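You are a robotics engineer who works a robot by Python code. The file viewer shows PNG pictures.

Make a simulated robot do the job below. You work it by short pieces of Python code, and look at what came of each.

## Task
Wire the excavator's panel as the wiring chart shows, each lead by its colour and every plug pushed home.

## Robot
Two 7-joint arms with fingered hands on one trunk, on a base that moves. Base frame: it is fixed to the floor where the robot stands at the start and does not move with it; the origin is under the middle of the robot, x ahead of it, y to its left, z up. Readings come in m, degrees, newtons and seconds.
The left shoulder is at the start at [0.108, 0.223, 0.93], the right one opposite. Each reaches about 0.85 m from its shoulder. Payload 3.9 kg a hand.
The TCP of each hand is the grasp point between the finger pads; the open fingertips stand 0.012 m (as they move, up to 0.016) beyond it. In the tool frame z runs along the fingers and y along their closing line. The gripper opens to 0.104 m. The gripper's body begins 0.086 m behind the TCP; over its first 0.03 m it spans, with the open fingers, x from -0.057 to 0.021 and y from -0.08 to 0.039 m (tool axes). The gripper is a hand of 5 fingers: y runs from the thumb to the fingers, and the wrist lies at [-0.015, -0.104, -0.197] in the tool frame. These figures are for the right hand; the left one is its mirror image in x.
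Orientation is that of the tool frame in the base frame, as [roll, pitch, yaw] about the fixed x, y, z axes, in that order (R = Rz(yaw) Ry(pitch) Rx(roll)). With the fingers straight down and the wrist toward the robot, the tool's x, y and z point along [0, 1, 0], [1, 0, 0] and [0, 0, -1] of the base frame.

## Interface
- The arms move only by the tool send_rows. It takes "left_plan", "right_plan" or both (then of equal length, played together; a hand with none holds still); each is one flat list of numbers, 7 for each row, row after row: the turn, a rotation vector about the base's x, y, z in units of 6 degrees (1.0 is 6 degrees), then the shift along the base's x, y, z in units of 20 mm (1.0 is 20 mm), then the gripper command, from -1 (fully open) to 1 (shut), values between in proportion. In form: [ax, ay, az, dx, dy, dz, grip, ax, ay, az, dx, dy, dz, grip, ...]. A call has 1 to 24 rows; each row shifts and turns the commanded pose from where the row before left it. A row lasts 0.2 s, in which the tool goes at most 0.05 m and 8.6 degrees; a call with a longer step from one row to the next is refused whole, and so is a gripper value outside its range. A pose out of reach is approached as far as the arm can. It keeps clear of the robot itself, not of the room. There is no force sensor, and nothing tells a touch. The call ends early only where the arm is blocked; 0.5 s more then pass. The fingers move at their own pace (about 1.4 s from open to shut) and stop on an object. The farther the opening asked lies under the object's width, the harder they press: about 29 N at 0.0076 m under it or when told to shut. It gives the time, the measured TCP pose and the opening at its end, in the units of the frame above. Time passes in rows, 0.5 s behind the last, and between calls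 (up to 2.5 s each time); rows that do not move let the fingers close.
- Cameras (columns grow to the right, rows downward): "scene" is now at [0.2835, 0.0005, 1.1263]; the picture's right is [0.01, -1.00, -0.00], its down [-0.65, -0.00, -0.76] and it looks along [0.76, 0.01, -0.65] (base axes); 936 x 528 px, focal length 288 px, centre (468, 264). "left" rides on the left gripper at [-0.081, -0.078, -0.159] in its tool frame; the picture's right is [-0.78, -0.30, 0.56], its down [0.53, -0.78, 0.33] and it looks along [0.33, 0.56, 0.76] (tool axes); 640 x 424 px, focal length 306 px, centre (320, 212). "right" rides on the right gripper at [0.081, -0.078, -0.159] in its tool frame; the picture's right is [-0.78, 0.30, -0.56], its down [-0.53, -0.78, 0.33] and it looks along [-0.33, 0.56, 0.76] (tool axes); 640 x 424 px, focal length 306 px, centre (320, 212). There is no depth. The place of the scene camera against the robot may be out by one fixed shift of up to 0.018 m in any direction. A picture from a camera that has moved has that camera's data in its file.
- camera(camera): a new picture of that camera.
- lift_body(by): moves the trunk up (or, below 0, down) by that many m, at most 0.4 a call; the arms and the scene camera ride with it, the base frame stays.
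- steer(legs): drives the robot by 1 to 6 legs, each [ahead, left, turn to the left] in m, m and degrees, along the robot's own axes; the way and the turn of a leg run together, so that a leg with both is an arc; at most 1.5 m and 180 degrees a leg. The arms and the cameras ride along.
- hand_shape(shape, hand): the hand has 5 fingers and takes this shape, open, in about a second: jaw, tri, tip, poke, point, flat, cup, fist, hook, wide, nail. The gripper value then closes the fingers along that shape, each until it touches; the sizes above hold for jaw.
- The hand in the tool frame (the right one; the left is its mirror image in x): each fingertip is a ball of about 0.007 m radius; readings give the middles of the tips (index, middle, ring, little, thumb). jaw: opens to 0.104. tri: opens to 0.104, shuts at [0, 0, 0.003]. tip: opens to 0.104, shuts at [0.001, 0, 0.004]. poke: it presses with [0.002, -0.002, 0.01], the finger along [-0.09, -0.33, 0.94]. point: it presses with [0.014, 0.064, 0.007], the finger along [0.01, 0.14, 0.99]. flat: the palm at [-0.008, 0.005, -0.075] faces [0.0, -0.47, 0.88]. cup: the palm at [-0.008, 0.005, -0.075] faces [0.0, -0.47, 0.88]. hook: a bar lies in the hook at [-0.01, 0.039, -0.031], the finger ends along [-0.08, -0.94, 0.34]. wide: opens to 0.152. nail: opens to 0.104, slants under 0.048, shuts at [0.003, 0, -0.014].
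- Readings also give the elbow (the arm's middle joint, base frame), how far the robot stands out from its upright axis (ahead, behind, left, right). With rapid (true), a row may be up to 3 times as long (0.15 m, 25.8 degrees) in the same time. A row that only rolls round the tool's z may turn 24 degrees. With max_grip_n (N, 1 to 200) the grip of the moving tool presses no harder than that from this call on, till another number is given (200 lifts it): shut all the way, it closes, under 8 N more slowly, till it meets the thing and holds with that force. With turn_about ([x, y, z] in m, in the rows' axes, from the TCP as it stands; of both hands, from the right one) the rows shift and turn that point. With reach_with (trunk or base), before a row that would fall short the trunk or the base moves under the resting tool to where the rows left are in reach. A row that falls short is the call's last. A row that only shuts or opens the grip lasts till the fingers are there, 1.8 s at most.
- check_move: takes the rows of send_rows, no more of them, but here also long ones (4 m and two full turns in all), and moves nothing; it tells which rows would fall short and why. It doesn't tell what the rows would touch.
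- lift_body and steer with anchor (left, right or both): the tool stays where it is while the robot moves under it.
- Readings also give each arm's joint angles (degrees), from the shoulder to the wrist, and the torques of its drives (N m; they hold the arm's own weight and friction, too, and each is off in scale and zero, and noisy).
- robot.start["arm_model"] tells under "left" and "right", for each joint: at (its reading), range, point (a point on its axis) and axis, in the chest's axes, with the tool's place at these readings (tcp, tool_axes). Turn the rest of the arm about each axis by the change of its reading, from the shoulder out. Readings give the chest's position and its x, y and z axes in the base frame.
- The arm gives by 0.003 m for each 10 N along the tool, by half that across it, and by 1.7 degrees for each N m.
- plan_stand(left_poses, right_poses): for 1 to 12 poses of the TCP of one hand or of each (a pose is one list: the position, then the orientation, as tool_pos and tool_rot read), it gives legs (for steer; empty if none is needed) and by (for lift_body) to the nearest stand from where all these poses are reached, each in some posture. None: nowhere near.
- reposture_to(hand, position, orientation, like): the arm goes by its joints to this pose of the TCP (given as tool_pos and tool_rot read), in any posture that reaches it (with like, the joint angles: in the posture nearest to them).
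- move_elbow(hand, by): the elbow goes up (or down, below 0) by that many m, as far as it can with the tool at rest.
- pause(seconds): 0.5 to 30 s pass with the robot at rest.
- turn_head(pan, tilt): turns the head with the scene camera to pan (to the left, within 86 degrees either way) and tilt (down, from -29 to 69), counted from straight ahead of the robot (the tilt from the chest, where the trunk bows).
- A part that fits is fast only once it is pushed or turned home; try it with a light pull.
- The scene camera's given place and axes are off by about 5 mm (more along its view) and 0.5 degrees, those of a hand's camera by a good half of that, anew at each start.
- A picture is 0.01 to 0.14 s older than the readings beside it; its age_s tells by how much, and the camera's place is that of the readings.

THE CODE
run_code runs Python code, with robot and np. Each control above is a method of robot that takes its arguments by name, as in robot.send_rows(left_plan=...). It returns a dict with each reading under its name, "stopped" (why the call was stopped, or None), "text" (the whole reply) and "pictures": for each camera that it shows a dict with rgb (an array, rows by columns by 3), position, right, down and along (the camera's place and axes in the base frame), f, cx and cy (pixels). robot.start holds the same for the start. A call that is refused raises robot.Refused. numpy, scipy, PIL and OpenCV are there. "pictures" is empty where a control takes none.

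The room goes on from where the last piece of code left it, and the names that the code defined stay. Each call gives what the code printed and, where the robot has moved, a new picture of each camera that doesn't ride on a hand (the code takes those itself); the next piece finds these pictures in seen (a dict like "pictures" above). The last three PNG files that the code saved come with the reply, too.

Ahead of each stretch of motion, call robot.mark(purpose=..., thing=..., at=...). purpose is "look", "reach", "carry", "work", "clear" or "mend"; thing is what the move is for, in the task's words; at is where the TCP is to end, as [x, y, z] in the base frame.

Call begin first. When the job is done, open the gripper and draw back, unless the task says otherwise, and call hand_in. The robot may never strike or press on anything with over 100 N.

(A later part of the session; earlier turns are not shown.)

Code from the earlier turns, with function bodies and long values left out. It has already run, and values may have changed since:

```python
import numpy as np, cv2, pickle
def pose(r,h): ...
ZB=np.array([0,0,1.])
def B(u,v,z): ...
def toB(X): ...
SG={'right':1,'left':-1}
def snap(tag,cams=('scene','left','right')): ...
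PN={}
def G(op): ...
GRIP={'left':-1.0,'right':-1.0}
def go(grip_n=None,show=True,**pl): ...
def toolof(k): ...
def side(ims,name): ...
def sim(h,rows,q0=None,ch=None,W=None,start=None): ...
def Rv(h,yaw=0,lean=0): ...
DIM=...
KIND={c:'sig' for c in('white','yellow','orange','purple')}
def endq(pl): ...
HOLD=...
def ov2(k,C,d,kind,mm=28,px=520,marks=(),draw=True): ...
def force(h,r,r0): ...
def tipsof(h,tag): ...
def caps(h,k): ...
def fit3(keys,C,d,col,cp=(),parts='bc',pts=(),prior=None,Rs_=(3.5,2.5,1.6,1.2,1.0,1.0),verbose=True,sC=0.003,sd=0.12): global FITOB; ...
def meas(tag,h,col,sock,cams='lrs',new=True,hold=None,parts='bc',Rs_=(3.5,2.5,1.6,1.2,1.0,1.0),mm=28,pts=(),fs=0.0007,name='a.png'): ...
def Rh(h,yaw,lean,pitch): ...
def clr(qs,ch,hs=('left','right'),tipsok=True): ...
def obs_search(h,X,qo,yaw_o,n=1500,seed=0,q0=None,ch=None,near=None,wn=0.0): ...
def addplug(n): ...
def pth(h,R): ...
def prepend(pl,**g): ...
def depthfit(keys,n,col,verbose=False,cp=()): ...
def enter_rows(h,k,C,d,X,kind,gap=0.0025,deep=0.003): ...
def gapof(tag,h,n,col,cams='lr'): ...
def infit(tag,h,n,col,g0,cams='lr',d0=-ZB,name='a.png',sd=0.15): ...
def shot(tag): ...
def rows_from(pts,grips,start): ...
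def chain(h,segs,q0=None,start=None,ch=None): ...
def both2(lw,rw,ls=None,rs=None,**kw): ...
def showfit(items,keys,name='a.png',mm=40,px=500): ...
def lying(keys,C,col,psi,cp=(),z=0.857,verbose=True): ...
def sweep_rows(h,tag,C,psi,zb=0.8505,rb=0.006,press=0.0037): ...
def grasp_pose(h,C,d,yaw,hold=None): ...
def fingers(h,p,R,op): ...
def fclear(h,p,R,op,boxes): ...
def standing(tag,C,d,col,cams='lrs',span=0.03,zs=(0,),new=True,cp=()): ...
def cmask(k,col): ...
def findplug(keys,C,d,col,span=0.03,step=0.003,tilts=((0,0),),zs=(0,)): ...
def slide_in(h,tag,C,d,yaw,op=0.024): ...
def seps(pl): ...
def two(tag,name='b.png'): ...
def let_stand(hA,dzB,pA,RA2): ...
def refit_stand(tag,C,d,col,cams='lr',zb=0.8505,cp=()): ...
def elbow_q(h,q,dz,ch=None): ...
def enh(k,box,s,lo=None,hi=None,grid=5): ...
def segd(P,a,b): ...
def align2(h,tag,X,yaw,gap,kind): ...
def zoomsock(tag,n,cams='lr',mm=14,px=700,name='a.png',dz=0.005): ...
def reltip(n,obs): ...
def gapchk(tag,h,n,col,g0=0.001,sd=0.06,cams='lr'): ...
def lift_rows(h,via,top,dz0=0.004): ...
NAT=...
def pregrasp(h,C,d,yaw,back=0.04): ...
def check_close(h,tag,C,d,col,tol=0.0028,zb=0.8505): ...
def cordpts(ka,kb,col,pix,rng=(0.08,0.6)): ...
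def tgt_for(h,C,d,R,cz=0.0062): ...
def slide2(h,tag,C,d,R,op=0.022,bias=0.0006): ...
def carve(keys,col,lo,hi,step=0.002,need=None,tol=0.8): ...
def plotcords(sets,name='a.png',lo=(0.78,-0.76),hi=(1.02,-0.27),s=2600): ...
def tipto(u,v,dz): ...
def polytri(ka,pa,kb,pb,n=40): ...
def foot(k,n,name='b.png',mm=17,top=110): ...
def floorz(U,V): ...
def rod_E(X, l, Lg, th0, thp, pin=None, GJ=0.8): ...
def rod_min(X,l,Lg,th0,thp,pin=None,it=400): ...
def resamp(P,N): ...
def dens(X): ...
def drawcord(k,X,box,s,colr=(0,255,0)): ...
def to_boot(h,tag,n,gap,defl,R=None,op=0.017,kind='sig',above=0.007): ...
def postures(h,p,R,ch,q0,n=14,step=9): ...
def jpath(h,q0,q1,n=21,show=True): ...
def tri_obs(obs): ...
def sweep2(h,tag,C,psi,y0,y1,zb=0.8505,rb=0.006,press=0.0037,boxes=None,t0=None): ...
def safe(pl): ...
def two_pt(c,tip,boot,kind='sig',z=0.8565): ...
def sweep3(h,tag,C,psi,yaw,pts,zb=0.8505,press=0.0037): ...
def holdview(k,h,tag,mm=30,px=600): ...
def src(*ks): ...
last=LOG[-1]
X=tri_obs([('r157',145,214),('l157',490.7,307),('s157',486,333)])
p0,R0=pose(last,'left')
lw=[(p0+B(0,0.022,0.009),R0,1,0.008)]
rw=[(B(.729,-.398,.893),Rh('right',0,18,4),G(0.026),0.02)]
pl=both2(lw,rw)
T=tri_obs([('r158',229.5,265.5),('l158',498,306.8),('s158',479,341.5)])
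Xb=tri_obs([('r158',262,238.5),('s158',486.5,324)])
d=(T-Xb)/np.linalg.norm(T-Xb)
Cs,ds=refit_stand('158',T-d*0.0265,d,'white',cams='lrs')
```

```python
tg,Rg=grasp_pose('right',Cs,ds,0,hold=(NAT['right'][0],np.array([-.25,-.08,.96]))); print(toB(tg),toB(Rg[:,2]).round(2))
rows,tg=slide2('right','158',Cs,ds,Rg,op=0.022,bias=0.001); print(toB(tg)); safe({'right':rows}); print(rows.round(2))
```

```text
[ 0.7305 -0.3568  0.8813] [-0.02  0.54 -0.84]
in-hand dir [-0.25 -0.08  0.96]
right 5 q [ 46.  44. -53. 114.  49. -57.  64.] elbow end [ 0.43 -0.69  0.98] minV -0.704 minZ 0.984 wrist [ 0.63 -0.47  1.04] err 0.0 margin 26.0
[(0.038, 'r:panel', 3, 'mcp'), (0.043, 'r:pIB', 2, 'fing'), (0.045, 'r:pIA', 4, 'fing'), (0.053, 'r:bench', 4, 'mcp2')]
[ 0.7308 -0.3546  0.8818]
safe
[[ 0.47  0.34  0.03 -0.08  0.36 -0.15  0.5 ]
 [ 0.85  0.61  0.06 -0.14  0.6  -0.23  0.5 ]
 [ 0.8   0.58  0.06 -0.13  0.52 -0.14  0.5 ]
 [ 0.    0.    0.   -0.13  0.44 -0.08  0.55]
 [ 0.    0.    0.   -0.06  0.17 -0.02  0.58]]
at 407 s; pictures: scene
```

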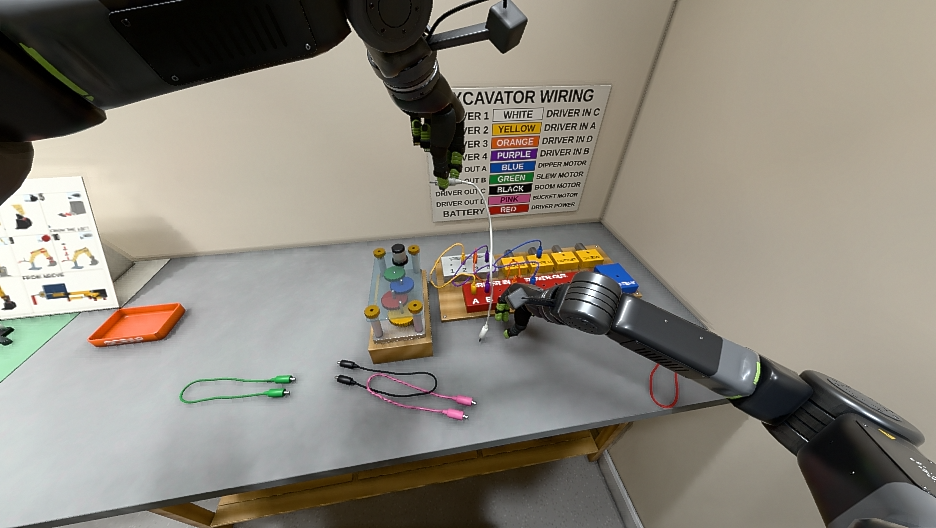

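```python
def check_close2(h,tag,C,d,col,tol=0.0028,zb=0.8505,cams=None,close=True):
    shot(tag); K=[c+tag for c in (cams or h[0])]; D=DIM[KIND[col]]
    Cc,dc=fit3(K,C,d,col,caps(h,tag),parts='bc',sd=0.2,prior=lambda C,d:((C+d*(D['lb']/2+D['lp']))[2]-zb-0.0004)/0.0007)
    t,R=toolof(h[0]+tag); ct,dt=R.T@(Cc-t),R.T@dc; m=ct+dt*(0.0037-ct[2])/dt[2]; print('at the fingertips',(m[:2]*1000).round(1),'centre z',ct[2].round(4),dt.round(2))
    ims=[ov2(k,Cc,dc,KIND[col],mm=36,px=520) for k in K]
    ok=abs(m[0]-0.0008*SG[h])<tol and abs(m[1])<0.0035
    if ok and close:
        r=go(grip_n=10,**{h:np.array([[0,0,0,0,0,0,1.0]])}); print(np.array(r[h+'_fingertips'])[[0,1,4]].tolist()); snap(tag+'c',(h,)); PN[h[0]+tag+'c']=PN.get(K[0],np.zeros(6))
        ims.append(ov2(h[0]+tag+'c',Cc,dc,KIND[col],mm=36,px=520,draw=False))
    side(ims,'a.png'); return ok,Cc,dc
r=go(right=rows)
ok,Cc,dc=check_close2('right','159',Cs,ds,'white',cams='rs',close=False); print(ok,toB(Cc),toB(dc))
```

```text
t 408.0 stopped None base [0.322, -0.1488, 12.6] chest [0.3088, -0.1507, 1.1569]
  right [0.8051, -0.1203, 0.8811] [-178.6, -33.2, 106.8] open 0.0237 q [45.8, 44.1, -52.3, 113.6, 48.8, -57.0, 63.9] elbow [0.6137, -0.533, 0.9854]
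fit n [23, 21] rms 0.59 C [ 0.7318 -0.3531  0.877 ] d [-0.028  0.276 -0.961] sd mm [0.52 0.18 0.64] deg [2.8 0.7]
at the fingertips [0.5 0.6] centre z 0.0054 [-0.29 -0.01  0.96]
True [ 0.7318 -0.3531  0.877 ] [-0.0284  0.2759 -0.9608]
at 408 s; pictures: scene, a.png
```

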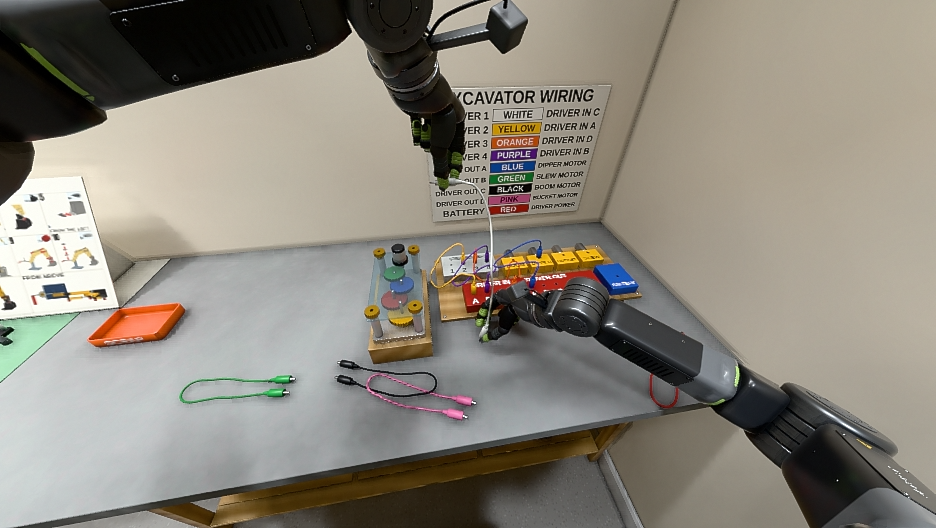

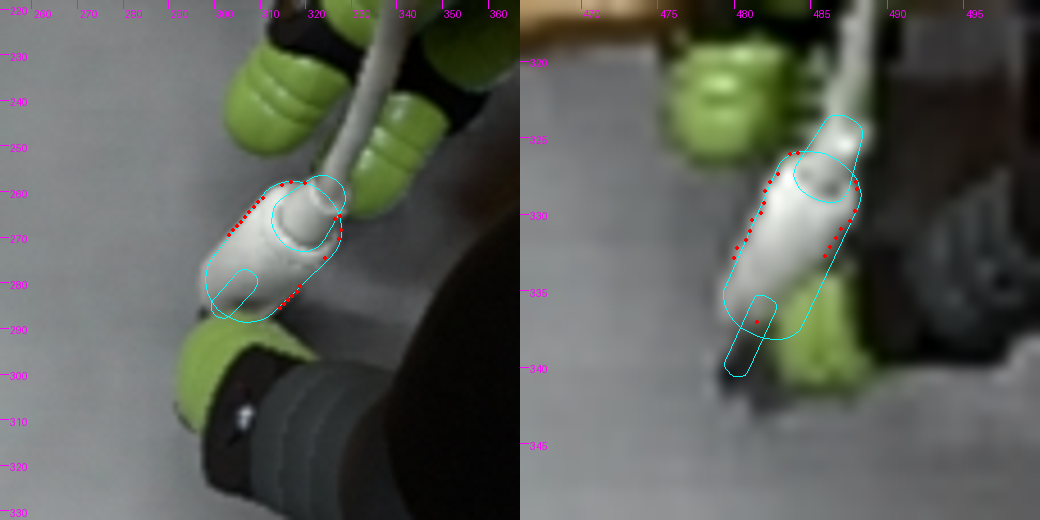

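```python
r=go(grip_n=10,right=np.array([[0,0,0,0,0,0,1.0]])); print(np.array(r['right_fingertips'])[[0,1,4]].tolist())
C,d,H=meas('160','right','white',None,cams='rs',hold=(NAT['right'][0],np.array([-.25,-.08,.96])))
print(H)
```

```text
t 409.6 stopped None base [0.322, -0.1488, 12.6] chest [0.3088, -0.1508, 1.1569]
  right [0.8049, -0.1203, 0.8813] [-178.6, -33.2, 106.8] open 0.0024 q [45.8, 44.1, -52.3, 113.7, 48.8, -57.0, 63.9] elbow [0.6137, -0.533, 0.9854]
[[0.0089, 0.0068, 0.0049], [-0.0086, 0.0085, 0.0042], [-0.0006, -0.0087, 0.003]]
l160 11 marks rms 0.22 pn [-0.3  0.1 -1.9] [0.02 0.04 0.05]
r160 3 marks rms 0.47 pn [0.1 0.5 0.3] [ 0.09 -0.02 -0.02]
s160 10 marks rms 0.1 pn [-0.2 -0.1  0. ] [-0.01  0.    0.  ]
fit n [7, 4] rms 0.92 C [ 0.7322 -0.3537  0.8746] d [-0.086  0.188 -0.978] sd mm [0.56 0.34 1.16] deg [3.5 2.2]
in tool [-0.0018  0.0011  0.0072] [-0.377 -0.067  0.924] finger dist [10.4 10.5 10.1]
(array([-0.0018,  0.0011,  0.0072]), array([-0.3768, -0.0667,  0.9239]))
at 410 s; pictures: scene, a.png
```

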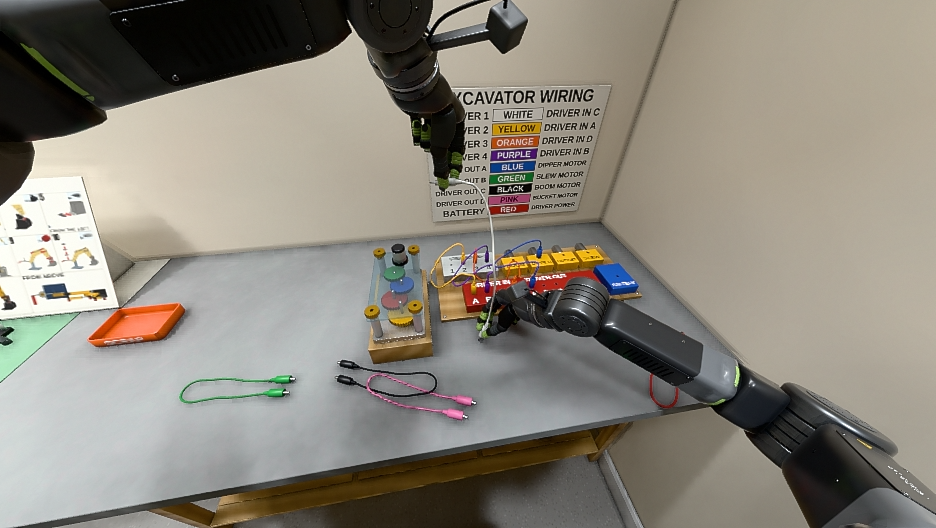

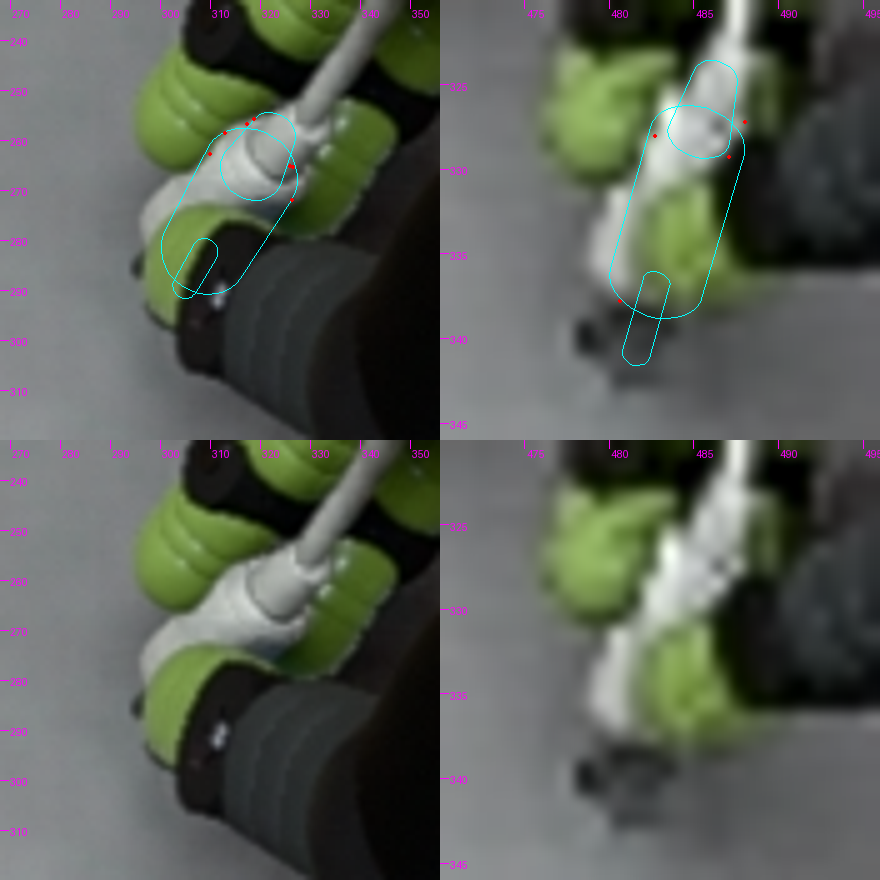

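```python
HOLD['right']=(np.array([0.0005,0.001,0.0055]),np.array([-.22,-.09,.971]))
lw=[(B(.755,-.29,1.10),Rv('left',-22),1),(B(.725,-.30,.98),Rv('left',-16),1),(B(.705,-.335,.877),Rv('left',-12),1)]
rw=[(B(.725,-.43,.90),Rh('right',-3,24,3),1),(B(.70,-.49,.99),Rh('right',-8,14,5),1),(B(.685,-.482,1.09),Rh('right',-10,8,6),1)]
pl=both2(lw,rw,vmax=0.019); seps(pl); safe(pl)
o=sim('right',pl['right']); print([x[1].round(3).tolist() for x in o[::3]])
```

```text
left 19 q [ 103.    7. -115.  105.   53.  -69.  105.] elbow end [ 0.63 -0.02  1.2 ] minV -0.025 minZ 1.202 wrist [ 0.6  -0.3   1.07] err 0.0 margin 30.0
right 19 q [  76.   54.  -44.  128.   62. -100.   66.] elbow end [ 0.45 -0.73  1.11] minV -0.756 minZ 0.986 wrist [ 0.55 -0.5   1.27] err 0.0 margin 15.0
[(0.01, 'l:gear', 13, 'little'), (0.021, 'r:wallR', 10, 'elbow'), (0.026, 'arms', 12, ('cam', 'cam')), (0.04, 'r:panel', 0, 'mcp'), (0.044, 'r:pIB', 0, 'fing')]
sep [0.32, 0.31, 0.29, 0.27, 0.26, 0.25, 0.23, 0.22, 0.21, 0.2, 0.2, 0.19, 0.19, 0.2, 0.2, 0.21, 0.23, 0.25, 0.26]
zL [1.19, 1.17, 1.15, 1.14, 1.12, 1.1, 1.08, 1.06, 1.04, 1.03, 1.01, 0.99, 0.97, 0.95, 0.94, 0.92, 0.9, 0.88, 0.88]
zR [0.88, 0.88, 0.89, 0.89, 0.9, 0.91, 0.92, 0.93, 0.94, 0.96, 0.97, 0.99, 1.0, 1.02, 1.03, 1.05, 1.07, 1.08, 1.09]
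safe
[[0.421, -0.697, 0.986], [0.402, -0.722, 1.007], [0.387, -0.74, 1.029], [0.378, -0.754, 1.056], [0.394, -0.753, 1.073], [0.42, -0.744, 1.089], [0.446, -0.733, 1.109]]
at 410 s; pictures: scene
```

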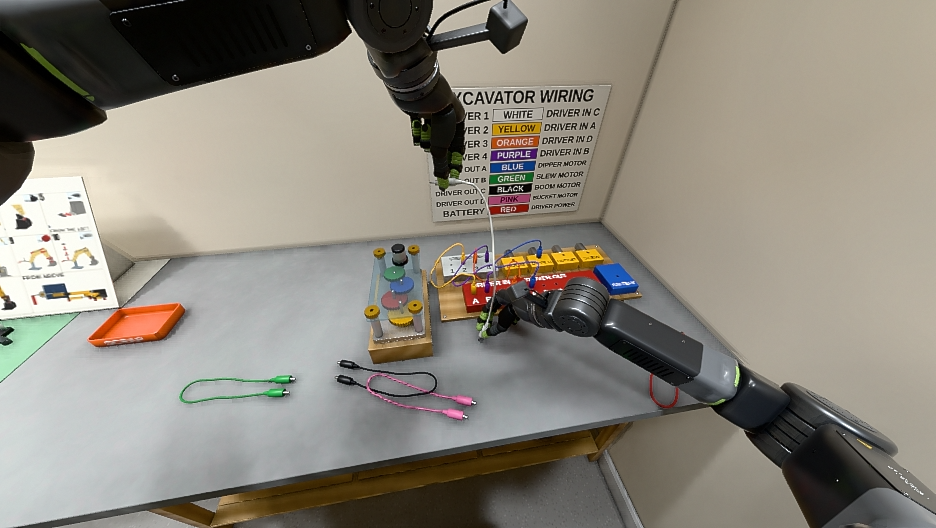

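```python
lw=[(B(.735,-.305,1.10),Rv('left',-28),1),(B(.70,-.322,.98),Rv('left',-28),1),(B(.695,-.338,.877),Rv('left',-18),1)]
rw=[(B(.735,-.43,.90),Rh('right',-3,26,3),1),(B(.725,-.49,.99),Rh('right',-8,20,8),1),(B(.70,-.485,1.09),Rh('right',-10,12,10),1)]
pl=both2(lw,rw,vmax=0.019); seps(pl); safe(pl)
o=sim('right',pl['right']); print([x[1].round(3).tolist() for x in o[::3]])
```

```text
left 19 q [ 102.    8. -114.  107.   51.  -67.  100.] elbow end [ 0.63 -0.02  1.2 ] minV -0.016 minZ 1.197 wrist [ 0.6  -0.29  1.07] err 0.0 margin 31.0
right 19 q [ 73.  57. -42. 129.  59. -92.  66.] elbow end [ 0.43 -0.74  1.1 ] minV -0.756 minZ 0.986 wrist [ 0.55 -0.51  1.26] err 0.0 margin 15.0
[(0.021, 'r:wallR', 11, 'elbow'), (0.032, 'l:gear', 14, 'little'), (0.039, 'r:panel', 0, 'mcp'), (0.041, 'r:pID', 4, 'fing'), (0.042, 'r:pIB', 1, 'fing')]
sep [0.32, 0.3, 0.29, 0.27, 0.26, 0.24, 0.22, 0.21, 0.19, 0.18, 0.18, 0.17, 0.17, 0.18, 0.19, 0.2, 0.22, 0.25, 0.26]
zL [1.19, 1.17, 1.16, 1.14, 1.12, 1.1, 1.09, 1.07, 1.05, 1.03, 1.01, 1.0, 0.98, 0.96, 0.94, 0.92, 0.9, 0.89, 0.88]
zR [0.88, 0.88, 0.89, 0.89, 0.9, 0.91, 0.92, 0.93, 0.94, 0.96, 0.97, 0.99, 1.0, 1.02, 1.03, 1.05, 1.07, 1.08, 1.09]
safe
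[[0.421, -0.697, 0.986], [0.403, -0.72, 1.006], [0.387, -0.738, 1.026], [0.376, -0.753, 1.052], [0.386, -0.755, 1.068], [0.408, -0.749, 1.084], [0.429, -0.742, 1.102]]
at 410 s; pictures: scene
```

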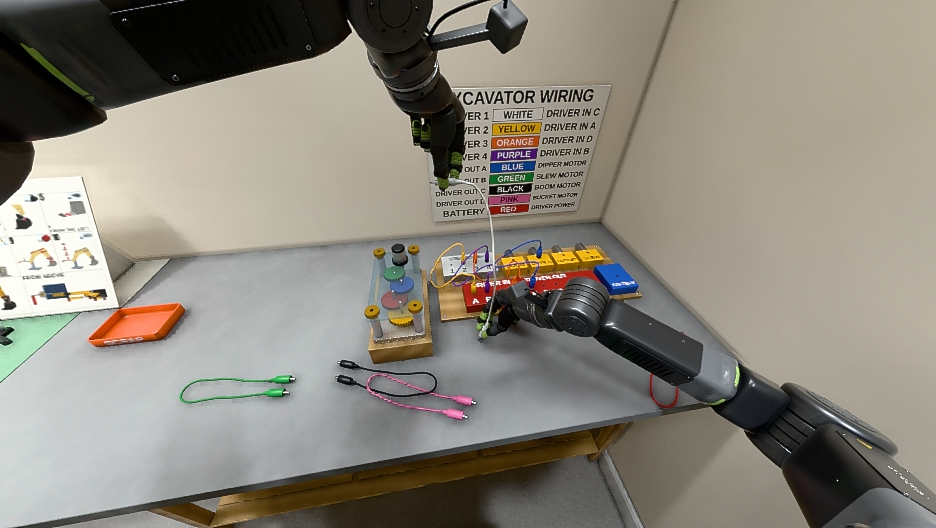

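```python
robot.mark(purpose='carry',thing='white lead: stand its second plug up for the upright grip',at=[float(x) for x in B(.695,-.338,.877)])
r=go(**pl); print(r['stands out'],np.array(r['left_fingertips'])[[0,1,4]].tolist(),np.array(r['right_fingertips'])[[0,1,4]].tolist())
shot('161'); two('161')
```

```text
t 413.9 stopped None base [0.322, -0.1488, 12.6] chest [0.3071, -0.1536, 1.1607]
  left [0.7661, -0.1155, 0.8771] [-179.8, -0.4, 89.3] open 0.0041 q [101.2, 8.1, -114.2, 106.1, 51.5, -66.6, 99.4] elbow [0.6094, 0.1701, 1.1997]
  right [0.812, -0.2524, 1.0905] [169.9, -11.7, 99.7] open 0.0006 q [72.8, 56.8, -43.3, 128.9, 59.1, -91.8, 66.1] elbow [0.6311, -0.5809, 1.1088]
[0.497, 0.381, 0.316, 0.568] [[-0.0081, 0.0079, 0.0038], [0.0089, 0.007, 0.0043], [0.0002, -0.014, 0.0036]] [[0.0089, 0.0068, 0.0049], [-0.009, 0.0073, 0.0041], [0.0015, -0.0099, 0.0023]]
at 414 s; pictures: scene, b.png
```

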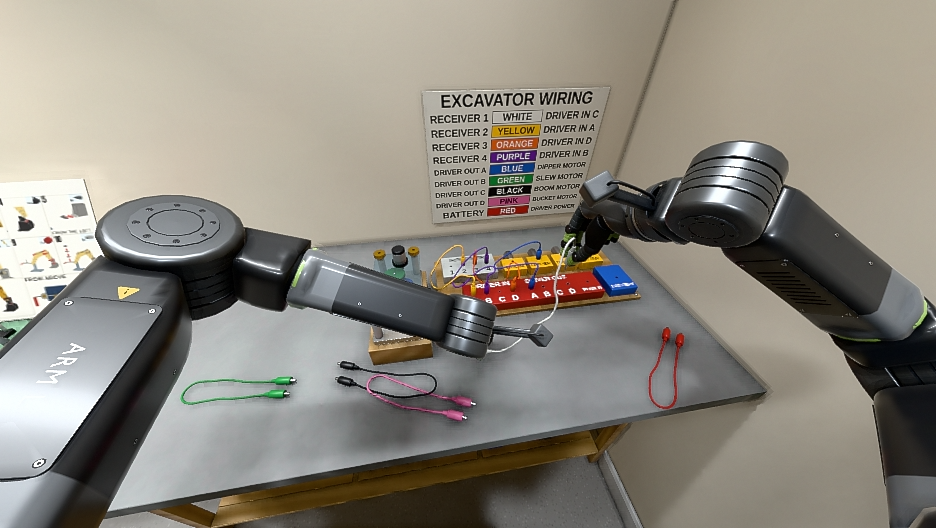

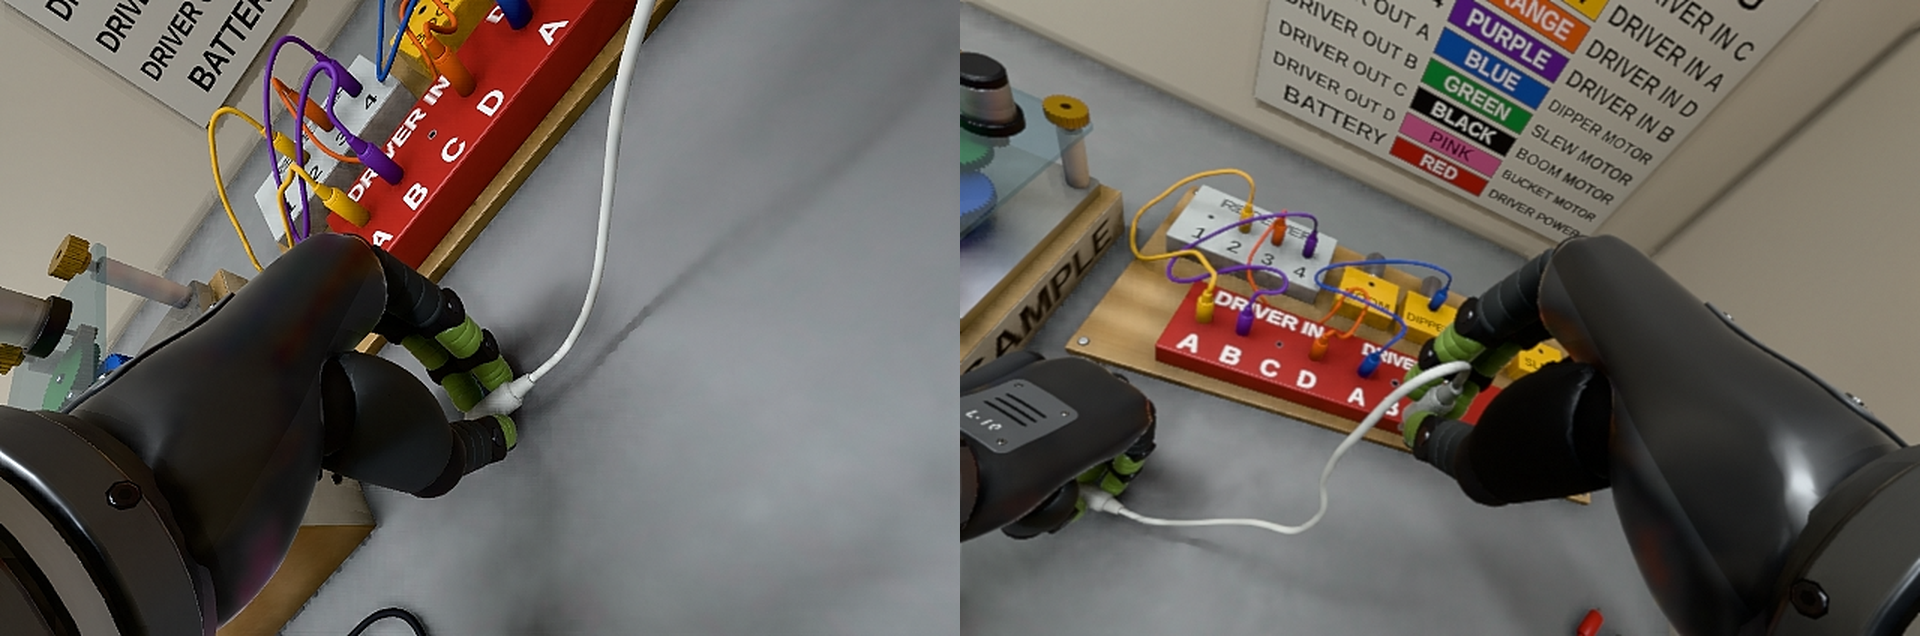

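```python
g0=GRIP['left']
pl=let_stand('left',0.050,B(.692,-.338,.897),Rh('left',-14,10,3))
if safe(pl):
    r=go(**pl); print(r['stands out'],np.array(r['right_fingertips'])[[0,1,4]].tolist())
else: GRIP['left']=g0
```

```text
left 5 q [ 100.   15. -112.  113.   44.  -65.  109.] elbow end [0.63 0.02 1.19] minV -0.013 minZ 1.191 wrist [ 0.59 -0.26  1.08] err 0.0 margin 31.0
right 5 q [ 81.  53. -42. 125.  64. -98.  64.] elbow end [ 0.45 -0.74  1.13] minV -0.744 minZ 1.11 wrist [ 0.55 -0.52  1.31] err 0.0 margin 16.0
[(0.027, 'l:gear', 4, 'mcp2'), (0.033, 'r:wallR', 0, 'elbow'), (0.072, 'l:bench', 0, 'mcp'), (0.073, 'l:panel', 0, 'mcp'), (0.084, 'l:pIA', 0, 'fing')]
safe
t 416.6 stopped None base [0.322, -0.1488, 12.6] chest [0.3089, -0.1519, 1.1586]
  left [0.7609, -0.1152, 0.8949] [176.8, 10.3, 93.0] open 0.0327 q [100.5, 14.6, -111.9, 113.3, 43.9, -65.1, 110.1] elbow [0.5965, 0.2072, 1.1905]
  right [0.8117, -0.2535, 1.1401] [170.0, -11.7, 99.7] open 0.0006 q [80.8, 53.3, -41.2, 124.5, 64.5, -98.3, 64.1] elbow [0.6473, -0.5617, 1.1262]
[0.497, 0.382, 0.353, 0.557] [[0.0089, 0.0068, 0.0049], [-0.009, 0.0073, 0.0041], [0.0001, -0.0095, 0.0028]]
at 417 s; pictures: scene
```

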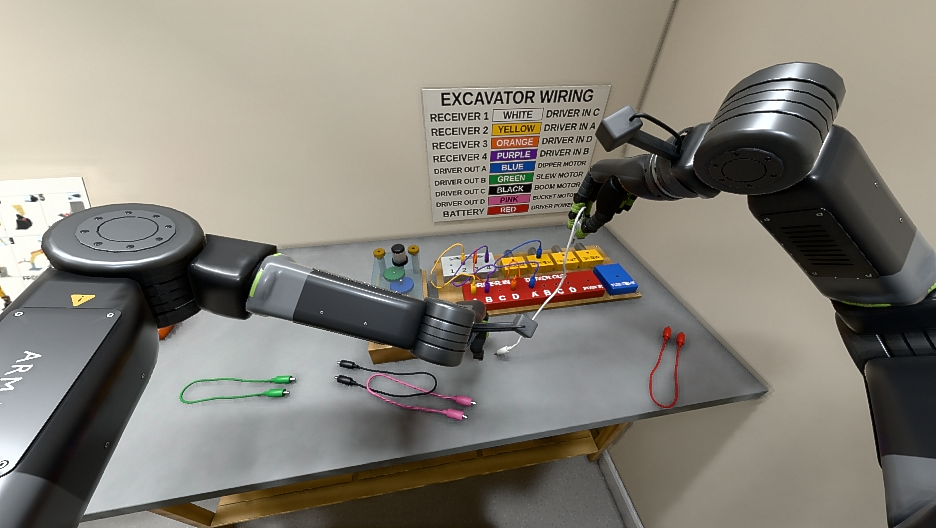

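```python
shot('162'); two('162')
```

```text
at 418 s; pictures: b.png
```

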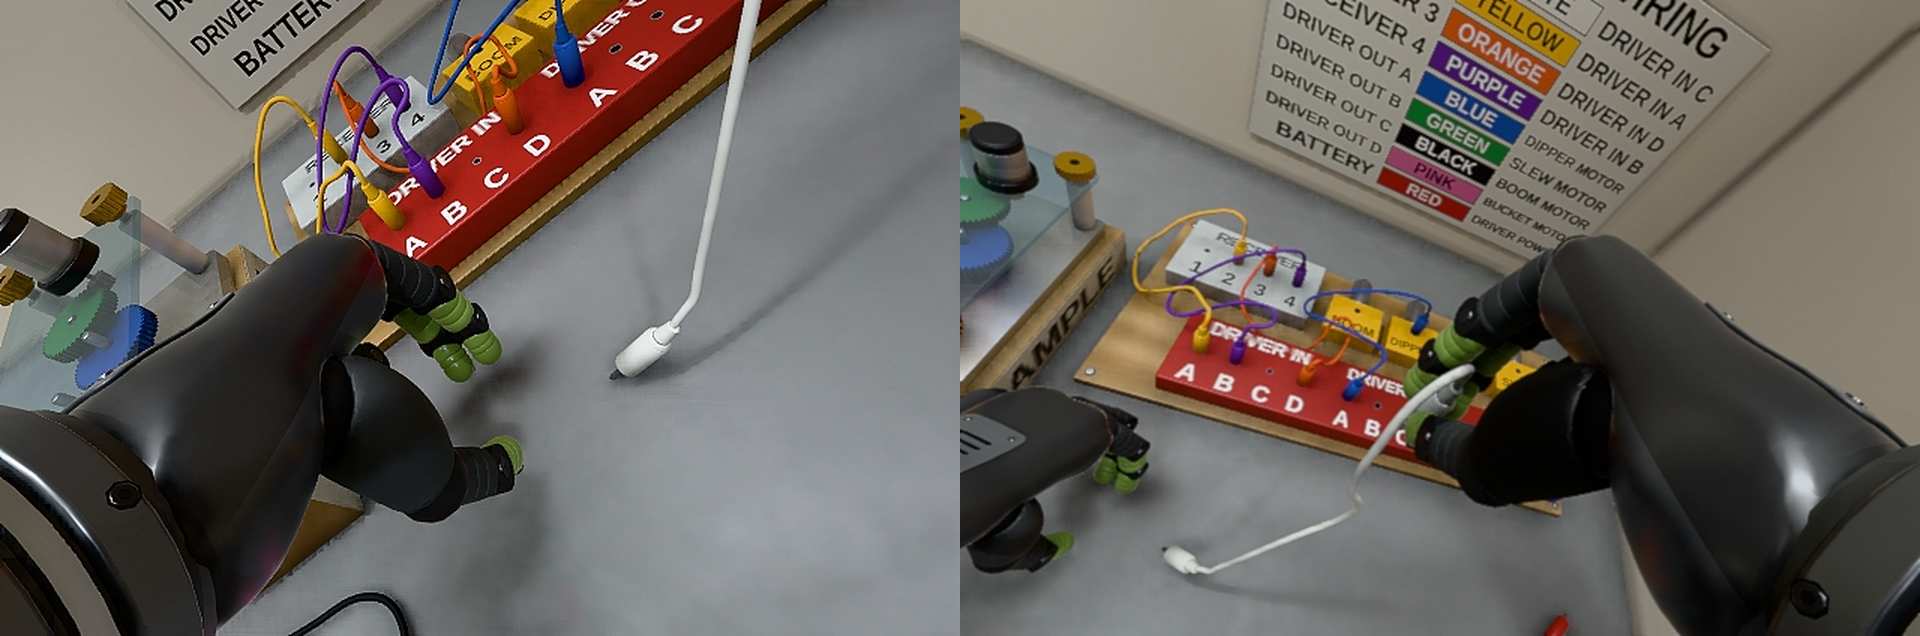

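```python
side([enh('l162',(390,170,490,270),6),enh('r162',(120,330,220,430),6),enh('s162',(485,325,535,375),12)],'c.png')
T=tri_obs([('l162',407.5,252.5),('r162',134.5,365.5)])
Xb=tri_obs([('l162',451,217),('r162',160,379)])
d=(T-Xb)/np.linalg.norm(T-Xb); print(toB(d),np.linalg.norm(T-Xb))
Cs,ds=refit_stand('162',T-d*0.0265,d,'white',cams='lrs'); print(toB(Cs),toB(ds))
polytri('l162',[(461,200),(466,170),(472,140),(480,100),(490,50),(499,5)],'r162',[(160,379),(167,381),(200,367),(240,350),(262,343),(266,338),(262,325),(270,305),(300,270),(325,248),(340,246)])
```

```text
[ 0.6827 -0.3878  0.8514] [('l162', [-0.19, 0.01]), ('r162', [0.07, 0.09])]
[ 0.6692 -0.4194  0.8833] [('l162', [0.41, 0.03]), ('r162', [-0.09, -0.2])]
[ 0.2884  0.6739 -0.6802] 0.046829073482153837
fit n [41, 34, 36] rms 0.78 C [ 0.6746 -0.4038  0.8711] d [ 0.309  0.577 -0.756] sd mm [0.09 0.13 0.23] deg [0.4 0.4]
[ 0.6746 -0.4038  0.8711] [ 0.3094  0.5767 -0.7561]
(461, 200) [[0.6658, -0.4251, 0.0146]]
(466, 170) [[0.6605, -0.4257, 0.0482]]
(472, 140) [[0.6602, -0.4297, 0.066]]
(480, 100) [[0.6628, -0.4369, 0.0809]]
(490, 50) [[0.6655, -0.4443, 0.0966], [0.7352, -0.5169, 0.0203]]
(499, 5) [[0.6674, -0.4498, 0.1086], [0.7207, -0.5076, 0.06]]
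at 418 s; pictures: c.png, a.png
```

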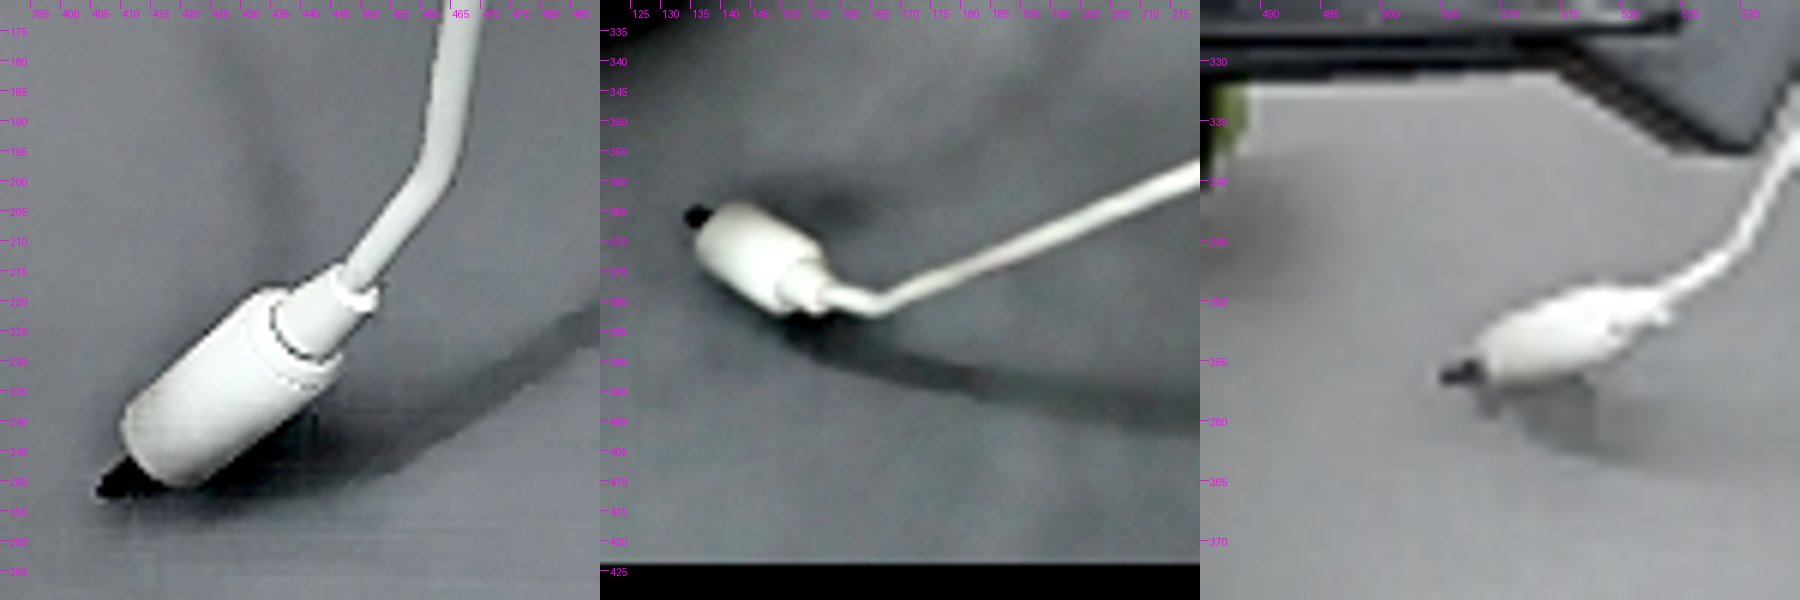

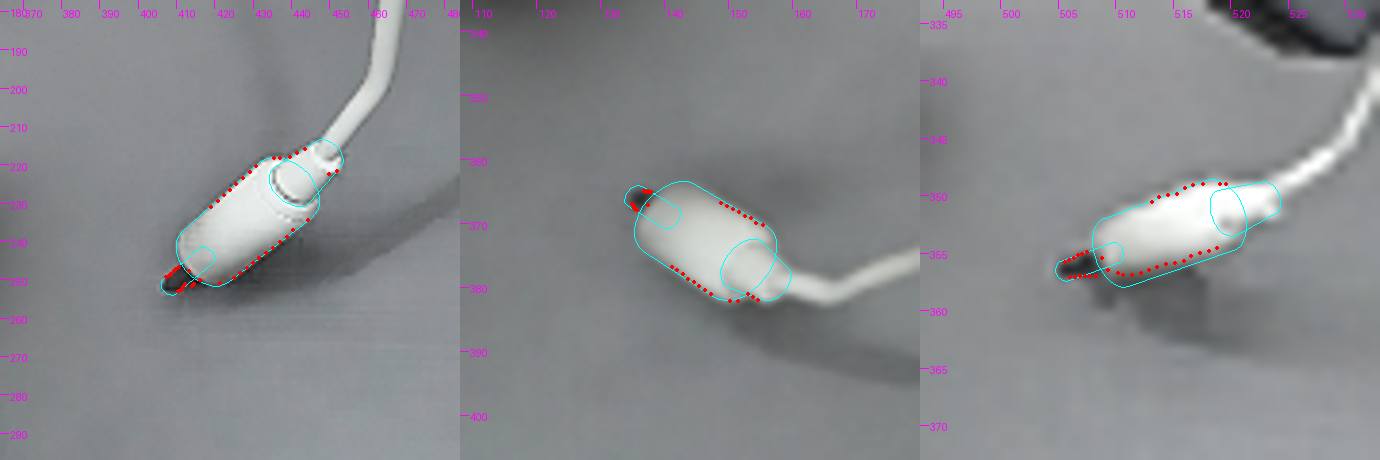

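```python
p0,R0=pose(last,'right')
rw=[(p0+B(0.010,0.024,0.011),R0,1,0.008)]
lw=[(B(.688,-.352,.890),Rh('left',-16,4,5),G(0.028),0.01)]
pl=both2(lw,rw)
if safe(pl):
    robot.mark(purpose='reach',thing='white lead: second plug, standing',at=[float(x) for x in B(.68,-.393,.881)])
    r=go(**pl); shot('163'); two('163')
    tip=Cs+ds*0.0272; d=B(.15,.3,-.94); d/=np.linalg.norm(d)
    Cs,ds=refit_stand('163',tip-d*0.0272,d,'white',cams='lrs'); print(toB(Cs),toB(ds))
```

```text
left 5 q [ 101.    8. -113.  111.   45.  -69.  108.] elbow end [ 0.63 -0.02  1.2 ] minV -0.017 minZ 1.193 wrist [ 0.58 -0.29  1.08] err 0.0 margin 31.0
right 5 q [  84.   48.  -43.  122.   63. -101.   66.] elbow end [ 0.48 -0.71  1.14] minV -0.731 minZ 1.129 wrist [ 0.56 -0.49  1.32] err 0.0 margin 14.0
[(0.029, 'l:gear', 0, 'mcp2'), (0.046, 'r:wallR', 0, 'elbow'), (0.082, 'l:bench', 4, 'thenar'), (0.087, 'l:pIA', 0, 'fing'), (0.088, 'l:panel', 0, 'mcp')]
safe
t 419.4 stopped None base [0.322, -0.1488, 12.6] chest [0.3091, -0.152, 1.1586]
  left [0.7609, -0.1299, 0.8895] [174.9, 3.9, 91.1] open 0.0286 q [101.2, 8.3, -112.8, 110.7, 44.6, -70.0, 108.4] elbow [0.6107, 0.1741, 1.1951]
  right [0.816, -0.2267, 1.1504] [170.0, -11.7, 99.7] open 0.0006 q [84.2, 47.6, -43.4, 122.1, 62.7, -101.3, 66.0] elbow [0.669, -0.5378, 1.1353]
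fit n [2, 0, 7] rms 0.62 C [ 0.6796 -0.3946  0.8759] d [ 0.017  0.393 -0.919] sd mm [2.12 1.21 1.41] deg [9.  5.5]
[ 0.6796 -0.3946  0.8759] [ 0.0172  0.3931 -0.9193]
at 419 s; pictures: scene, b.png, a.png
```

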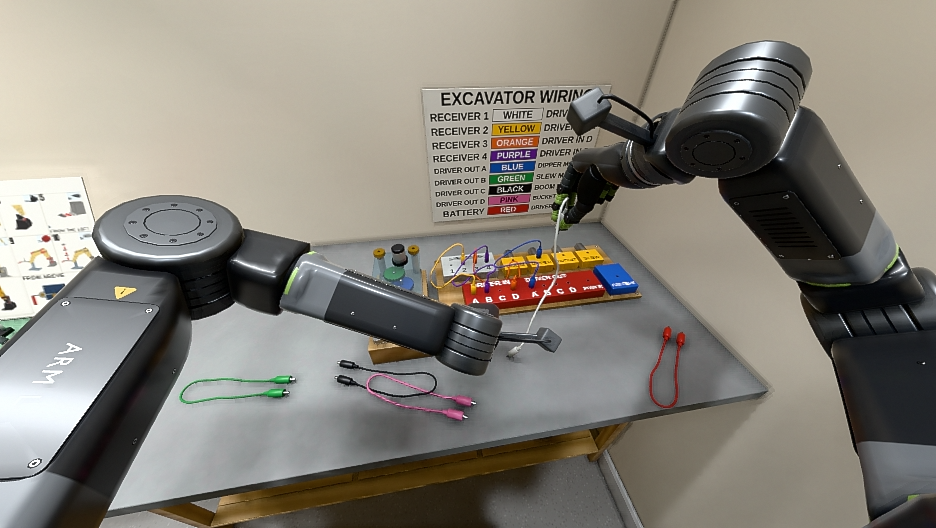

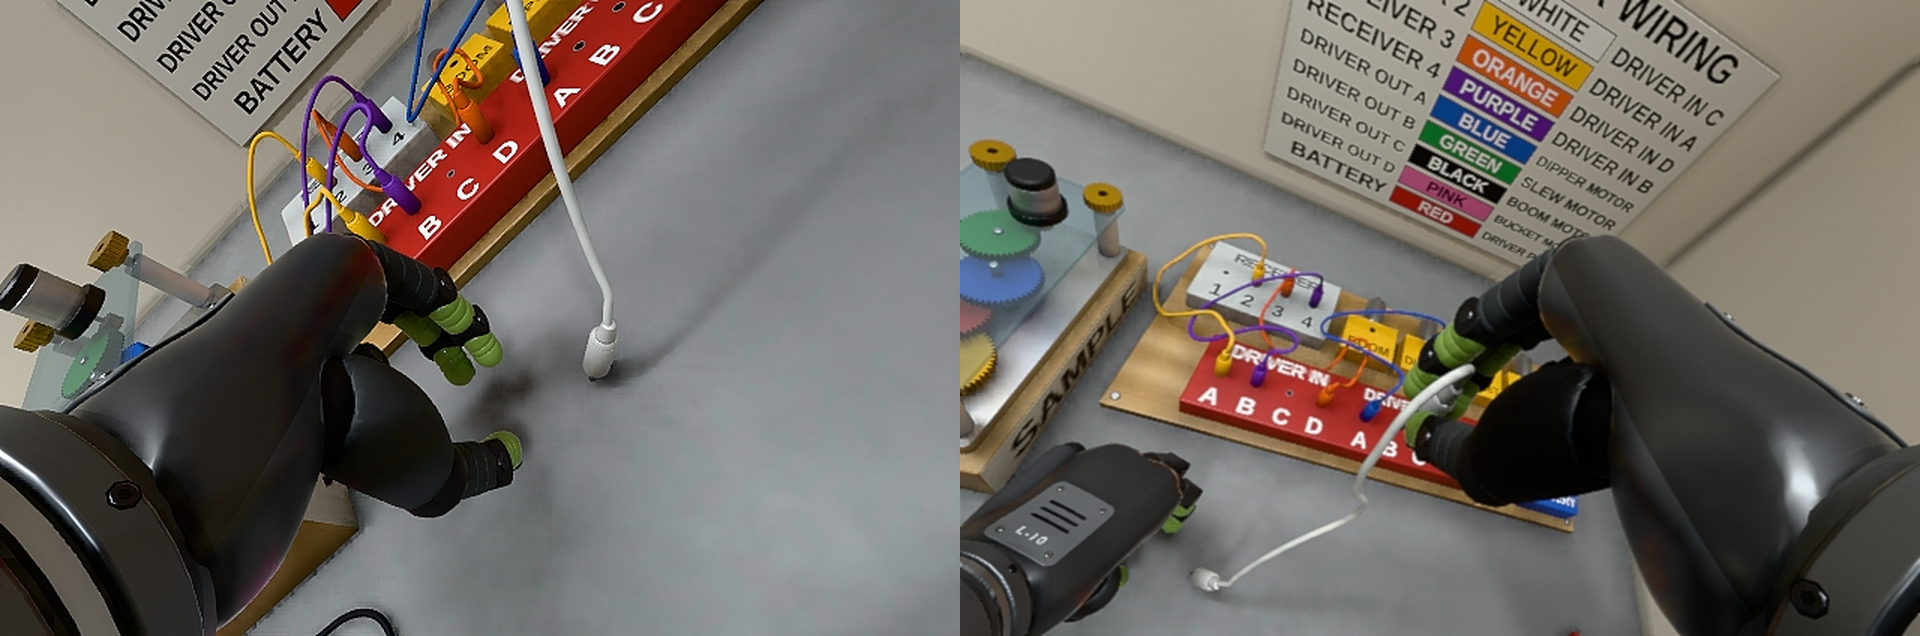

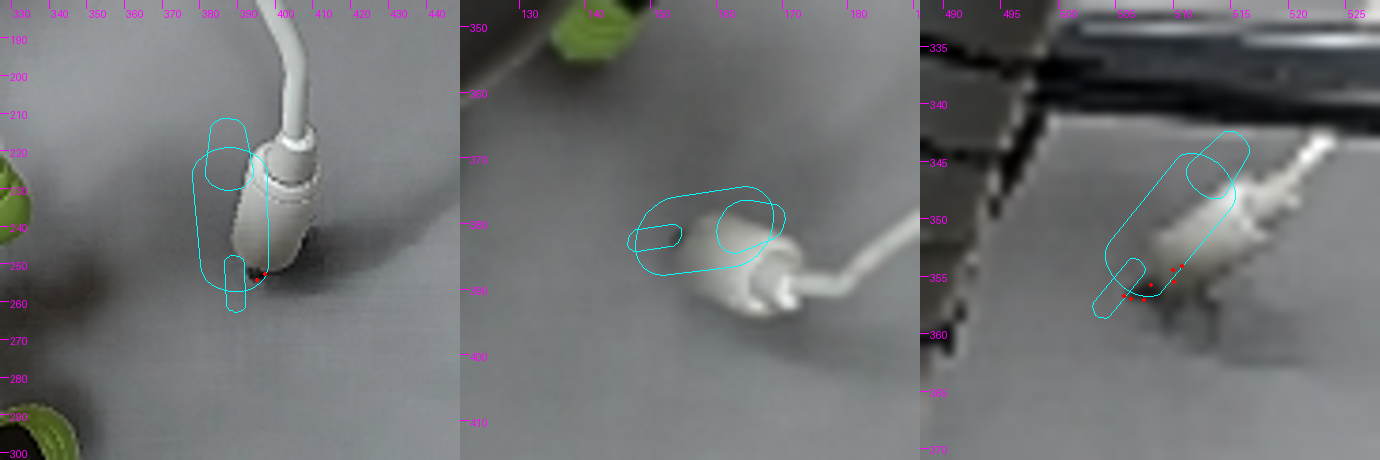

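```python
T=tri_obs([('l163',394.5,253),('r163',154,381.3),('s163',506.8,356.3)])
Xb=tri_obs([('l163',405.5,217),('r163',170.5,390),('s163',519.3,347)])
d=(T-Xb)/np.linalg.norm(T-Xb); print(toB(d),np.linalg.norm(T-Xb))
D=DIM['sig']; C0=Xb+d*0.023
Cs,ds=fit3(['l163','r163','s163'],C0,d,'white',(),parts='bcp',sd=0.3); print(toB(Cs),toB(ds),(Cs+ds*.0272)[2])
side([ov2(k,Cs,ds,'sig',mm=40,px=460) for k in ('l163','r163','s163')],'a.png')
polytri('l163',[(405,197),(395,175),(382,145),(368,110),(355,60),(343,5)],'r163',[(170,390),(178,389),(200,371),(240,350),(262,343),(268,336),(264,325),(270,305),(300,270),(325,248),(340,246)])
```

```text
[ 0.6817 -0.3905  0.853 ] [('l163', [-0.46, -0.44]), ('r163', [0.34, 0.45]), ('s163', [-0.25, 0.08])]
[ 0.6709 -0.4096  0.8955] [('l163', [-0.78, 0.21]), ('r163', [-0.01, -0.25]), ('s163', [0.31, 0.18])]
[ 0.2274  0.3985 -0.8885] 0.04783660040528816
fit n [27, 13, 19] rms 0.65 C [ 0.6756 -0.4018  0.8762] d [ 0.213  0.413 -0.886] sd mm [0.19 0.29 0.66] deg [1.1 0.3]
[ 0.6756 -0.4018  0.8762] [ 0.2134  0.4125 -0.8856] 0.8521481832816127
(405, 197) [[0.6708, -0.4162, 0.0239]]
(395, 175) [[0.6724, -0.4185, 0.0416]]
(382, 145) [[0.6746, -0.4216, 0.0612]]
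(368, 110) [[0.6779, -0.4254, 0.0789]]
(355, 60) [[0.6819, -0.4321, 0.0975]]
(343, 5) [[0.6853, -0.4389, 0.1141]]
at 419 s; pictures: a.png
```

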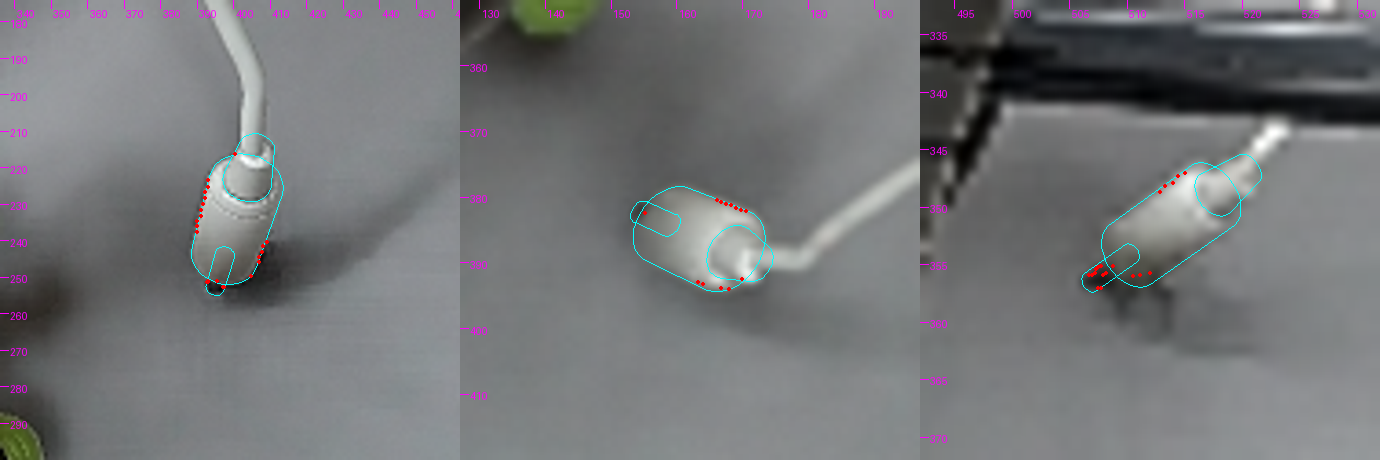

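```python
Cs=Cs-ZB*0.0007
tg,Rg=grasp_pose('left',Cs,ds,-20,hold=(NAT['left'][0],np.array([.42,-.07,.905]))); print(toB(tg),toB(Rg[:,2]).round(2))
rows,tg=slide2('left','163',Cs,ds,Rg,op=0.022,bias=0.001); print(toB(tg))
for P in [(0.6708,-0.4162,0.0239),(0.6746,-0.4216,0.0612),(0.6779,-0.4254,0.0789),(0.6819,-0.4321,0.0975),(0.6853,-0.4389,0.1141)]: print((Rg.T@(B(*P)+ZB*0.8866-tg)).round(4))
if safe({'left':rows}):
    r=go(left=rows)
    ok,Cc,dc=check_close2('left','164',Cs,ds,'white',cams='lr',close=False); print(ok,toB(Cc),toB(dc))
```

```text
[ 0.6748 -0.4005  0.882 ] [ 0.12 -0.   -0.99]
in-hand dir [ 0.42 -0.07  0.9 ]
left 6 q [ 101.   -3. -114.  103.   46.  -71.  103.] elbow end [ 0.63 -0.08  1.19] minV -0.081 minZ 1.194 wrist [ 0.56 -0.35  1.07] err 0.0 margin 20.0
[(0.057, 'l:gear', 0, 'little'), (0.072, 'l:bench', 5, 'thenar'), (0.091, 'l:panel', 0, 'mcp'), (0.093, 'l:pIB', 0, 'fing')]
[ 0.674  -0.4033  0.8816]
[-0.0117  0.0055 -0.029 ]
[-0.0134  0.0154 -0.0656]
[-0.0147  0.0219 -0.0827]
[-0.0184  0.0303 -0.1007]
[-0.0225  0.038  -0.1167]
safe
t 421.3 stopped None base [0.322, -0.1488, 12.6] chest [0.309, -0.1531, 1.1579]
  left [0.7622, -0.1836, 0.8798] [173.5, -2.7, 84.1] open 0.0228 q [98.4, -1.9, -111.5, 102.9, 44.4, -72.8, 100.8] elbow [0.6239, 0.1175, 1.1808]
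fit n [16, 10] rms 0.78 C [ 0.6766 -0.4037  0.8724] d [ 0.283  0.464 -0.84 ] sd mm [0.2  0.28 0.5 ] deg [1.  0.5]
at the fingertips [-1.7  2.3] centre z 0.0086 [ 0.5  -0.02  0.87]
True [ 0.6766 -0.4037  0.8724] [ 0.2829  0.4637 -0.8396]
at 421 s; pictures: scene, a.png
```

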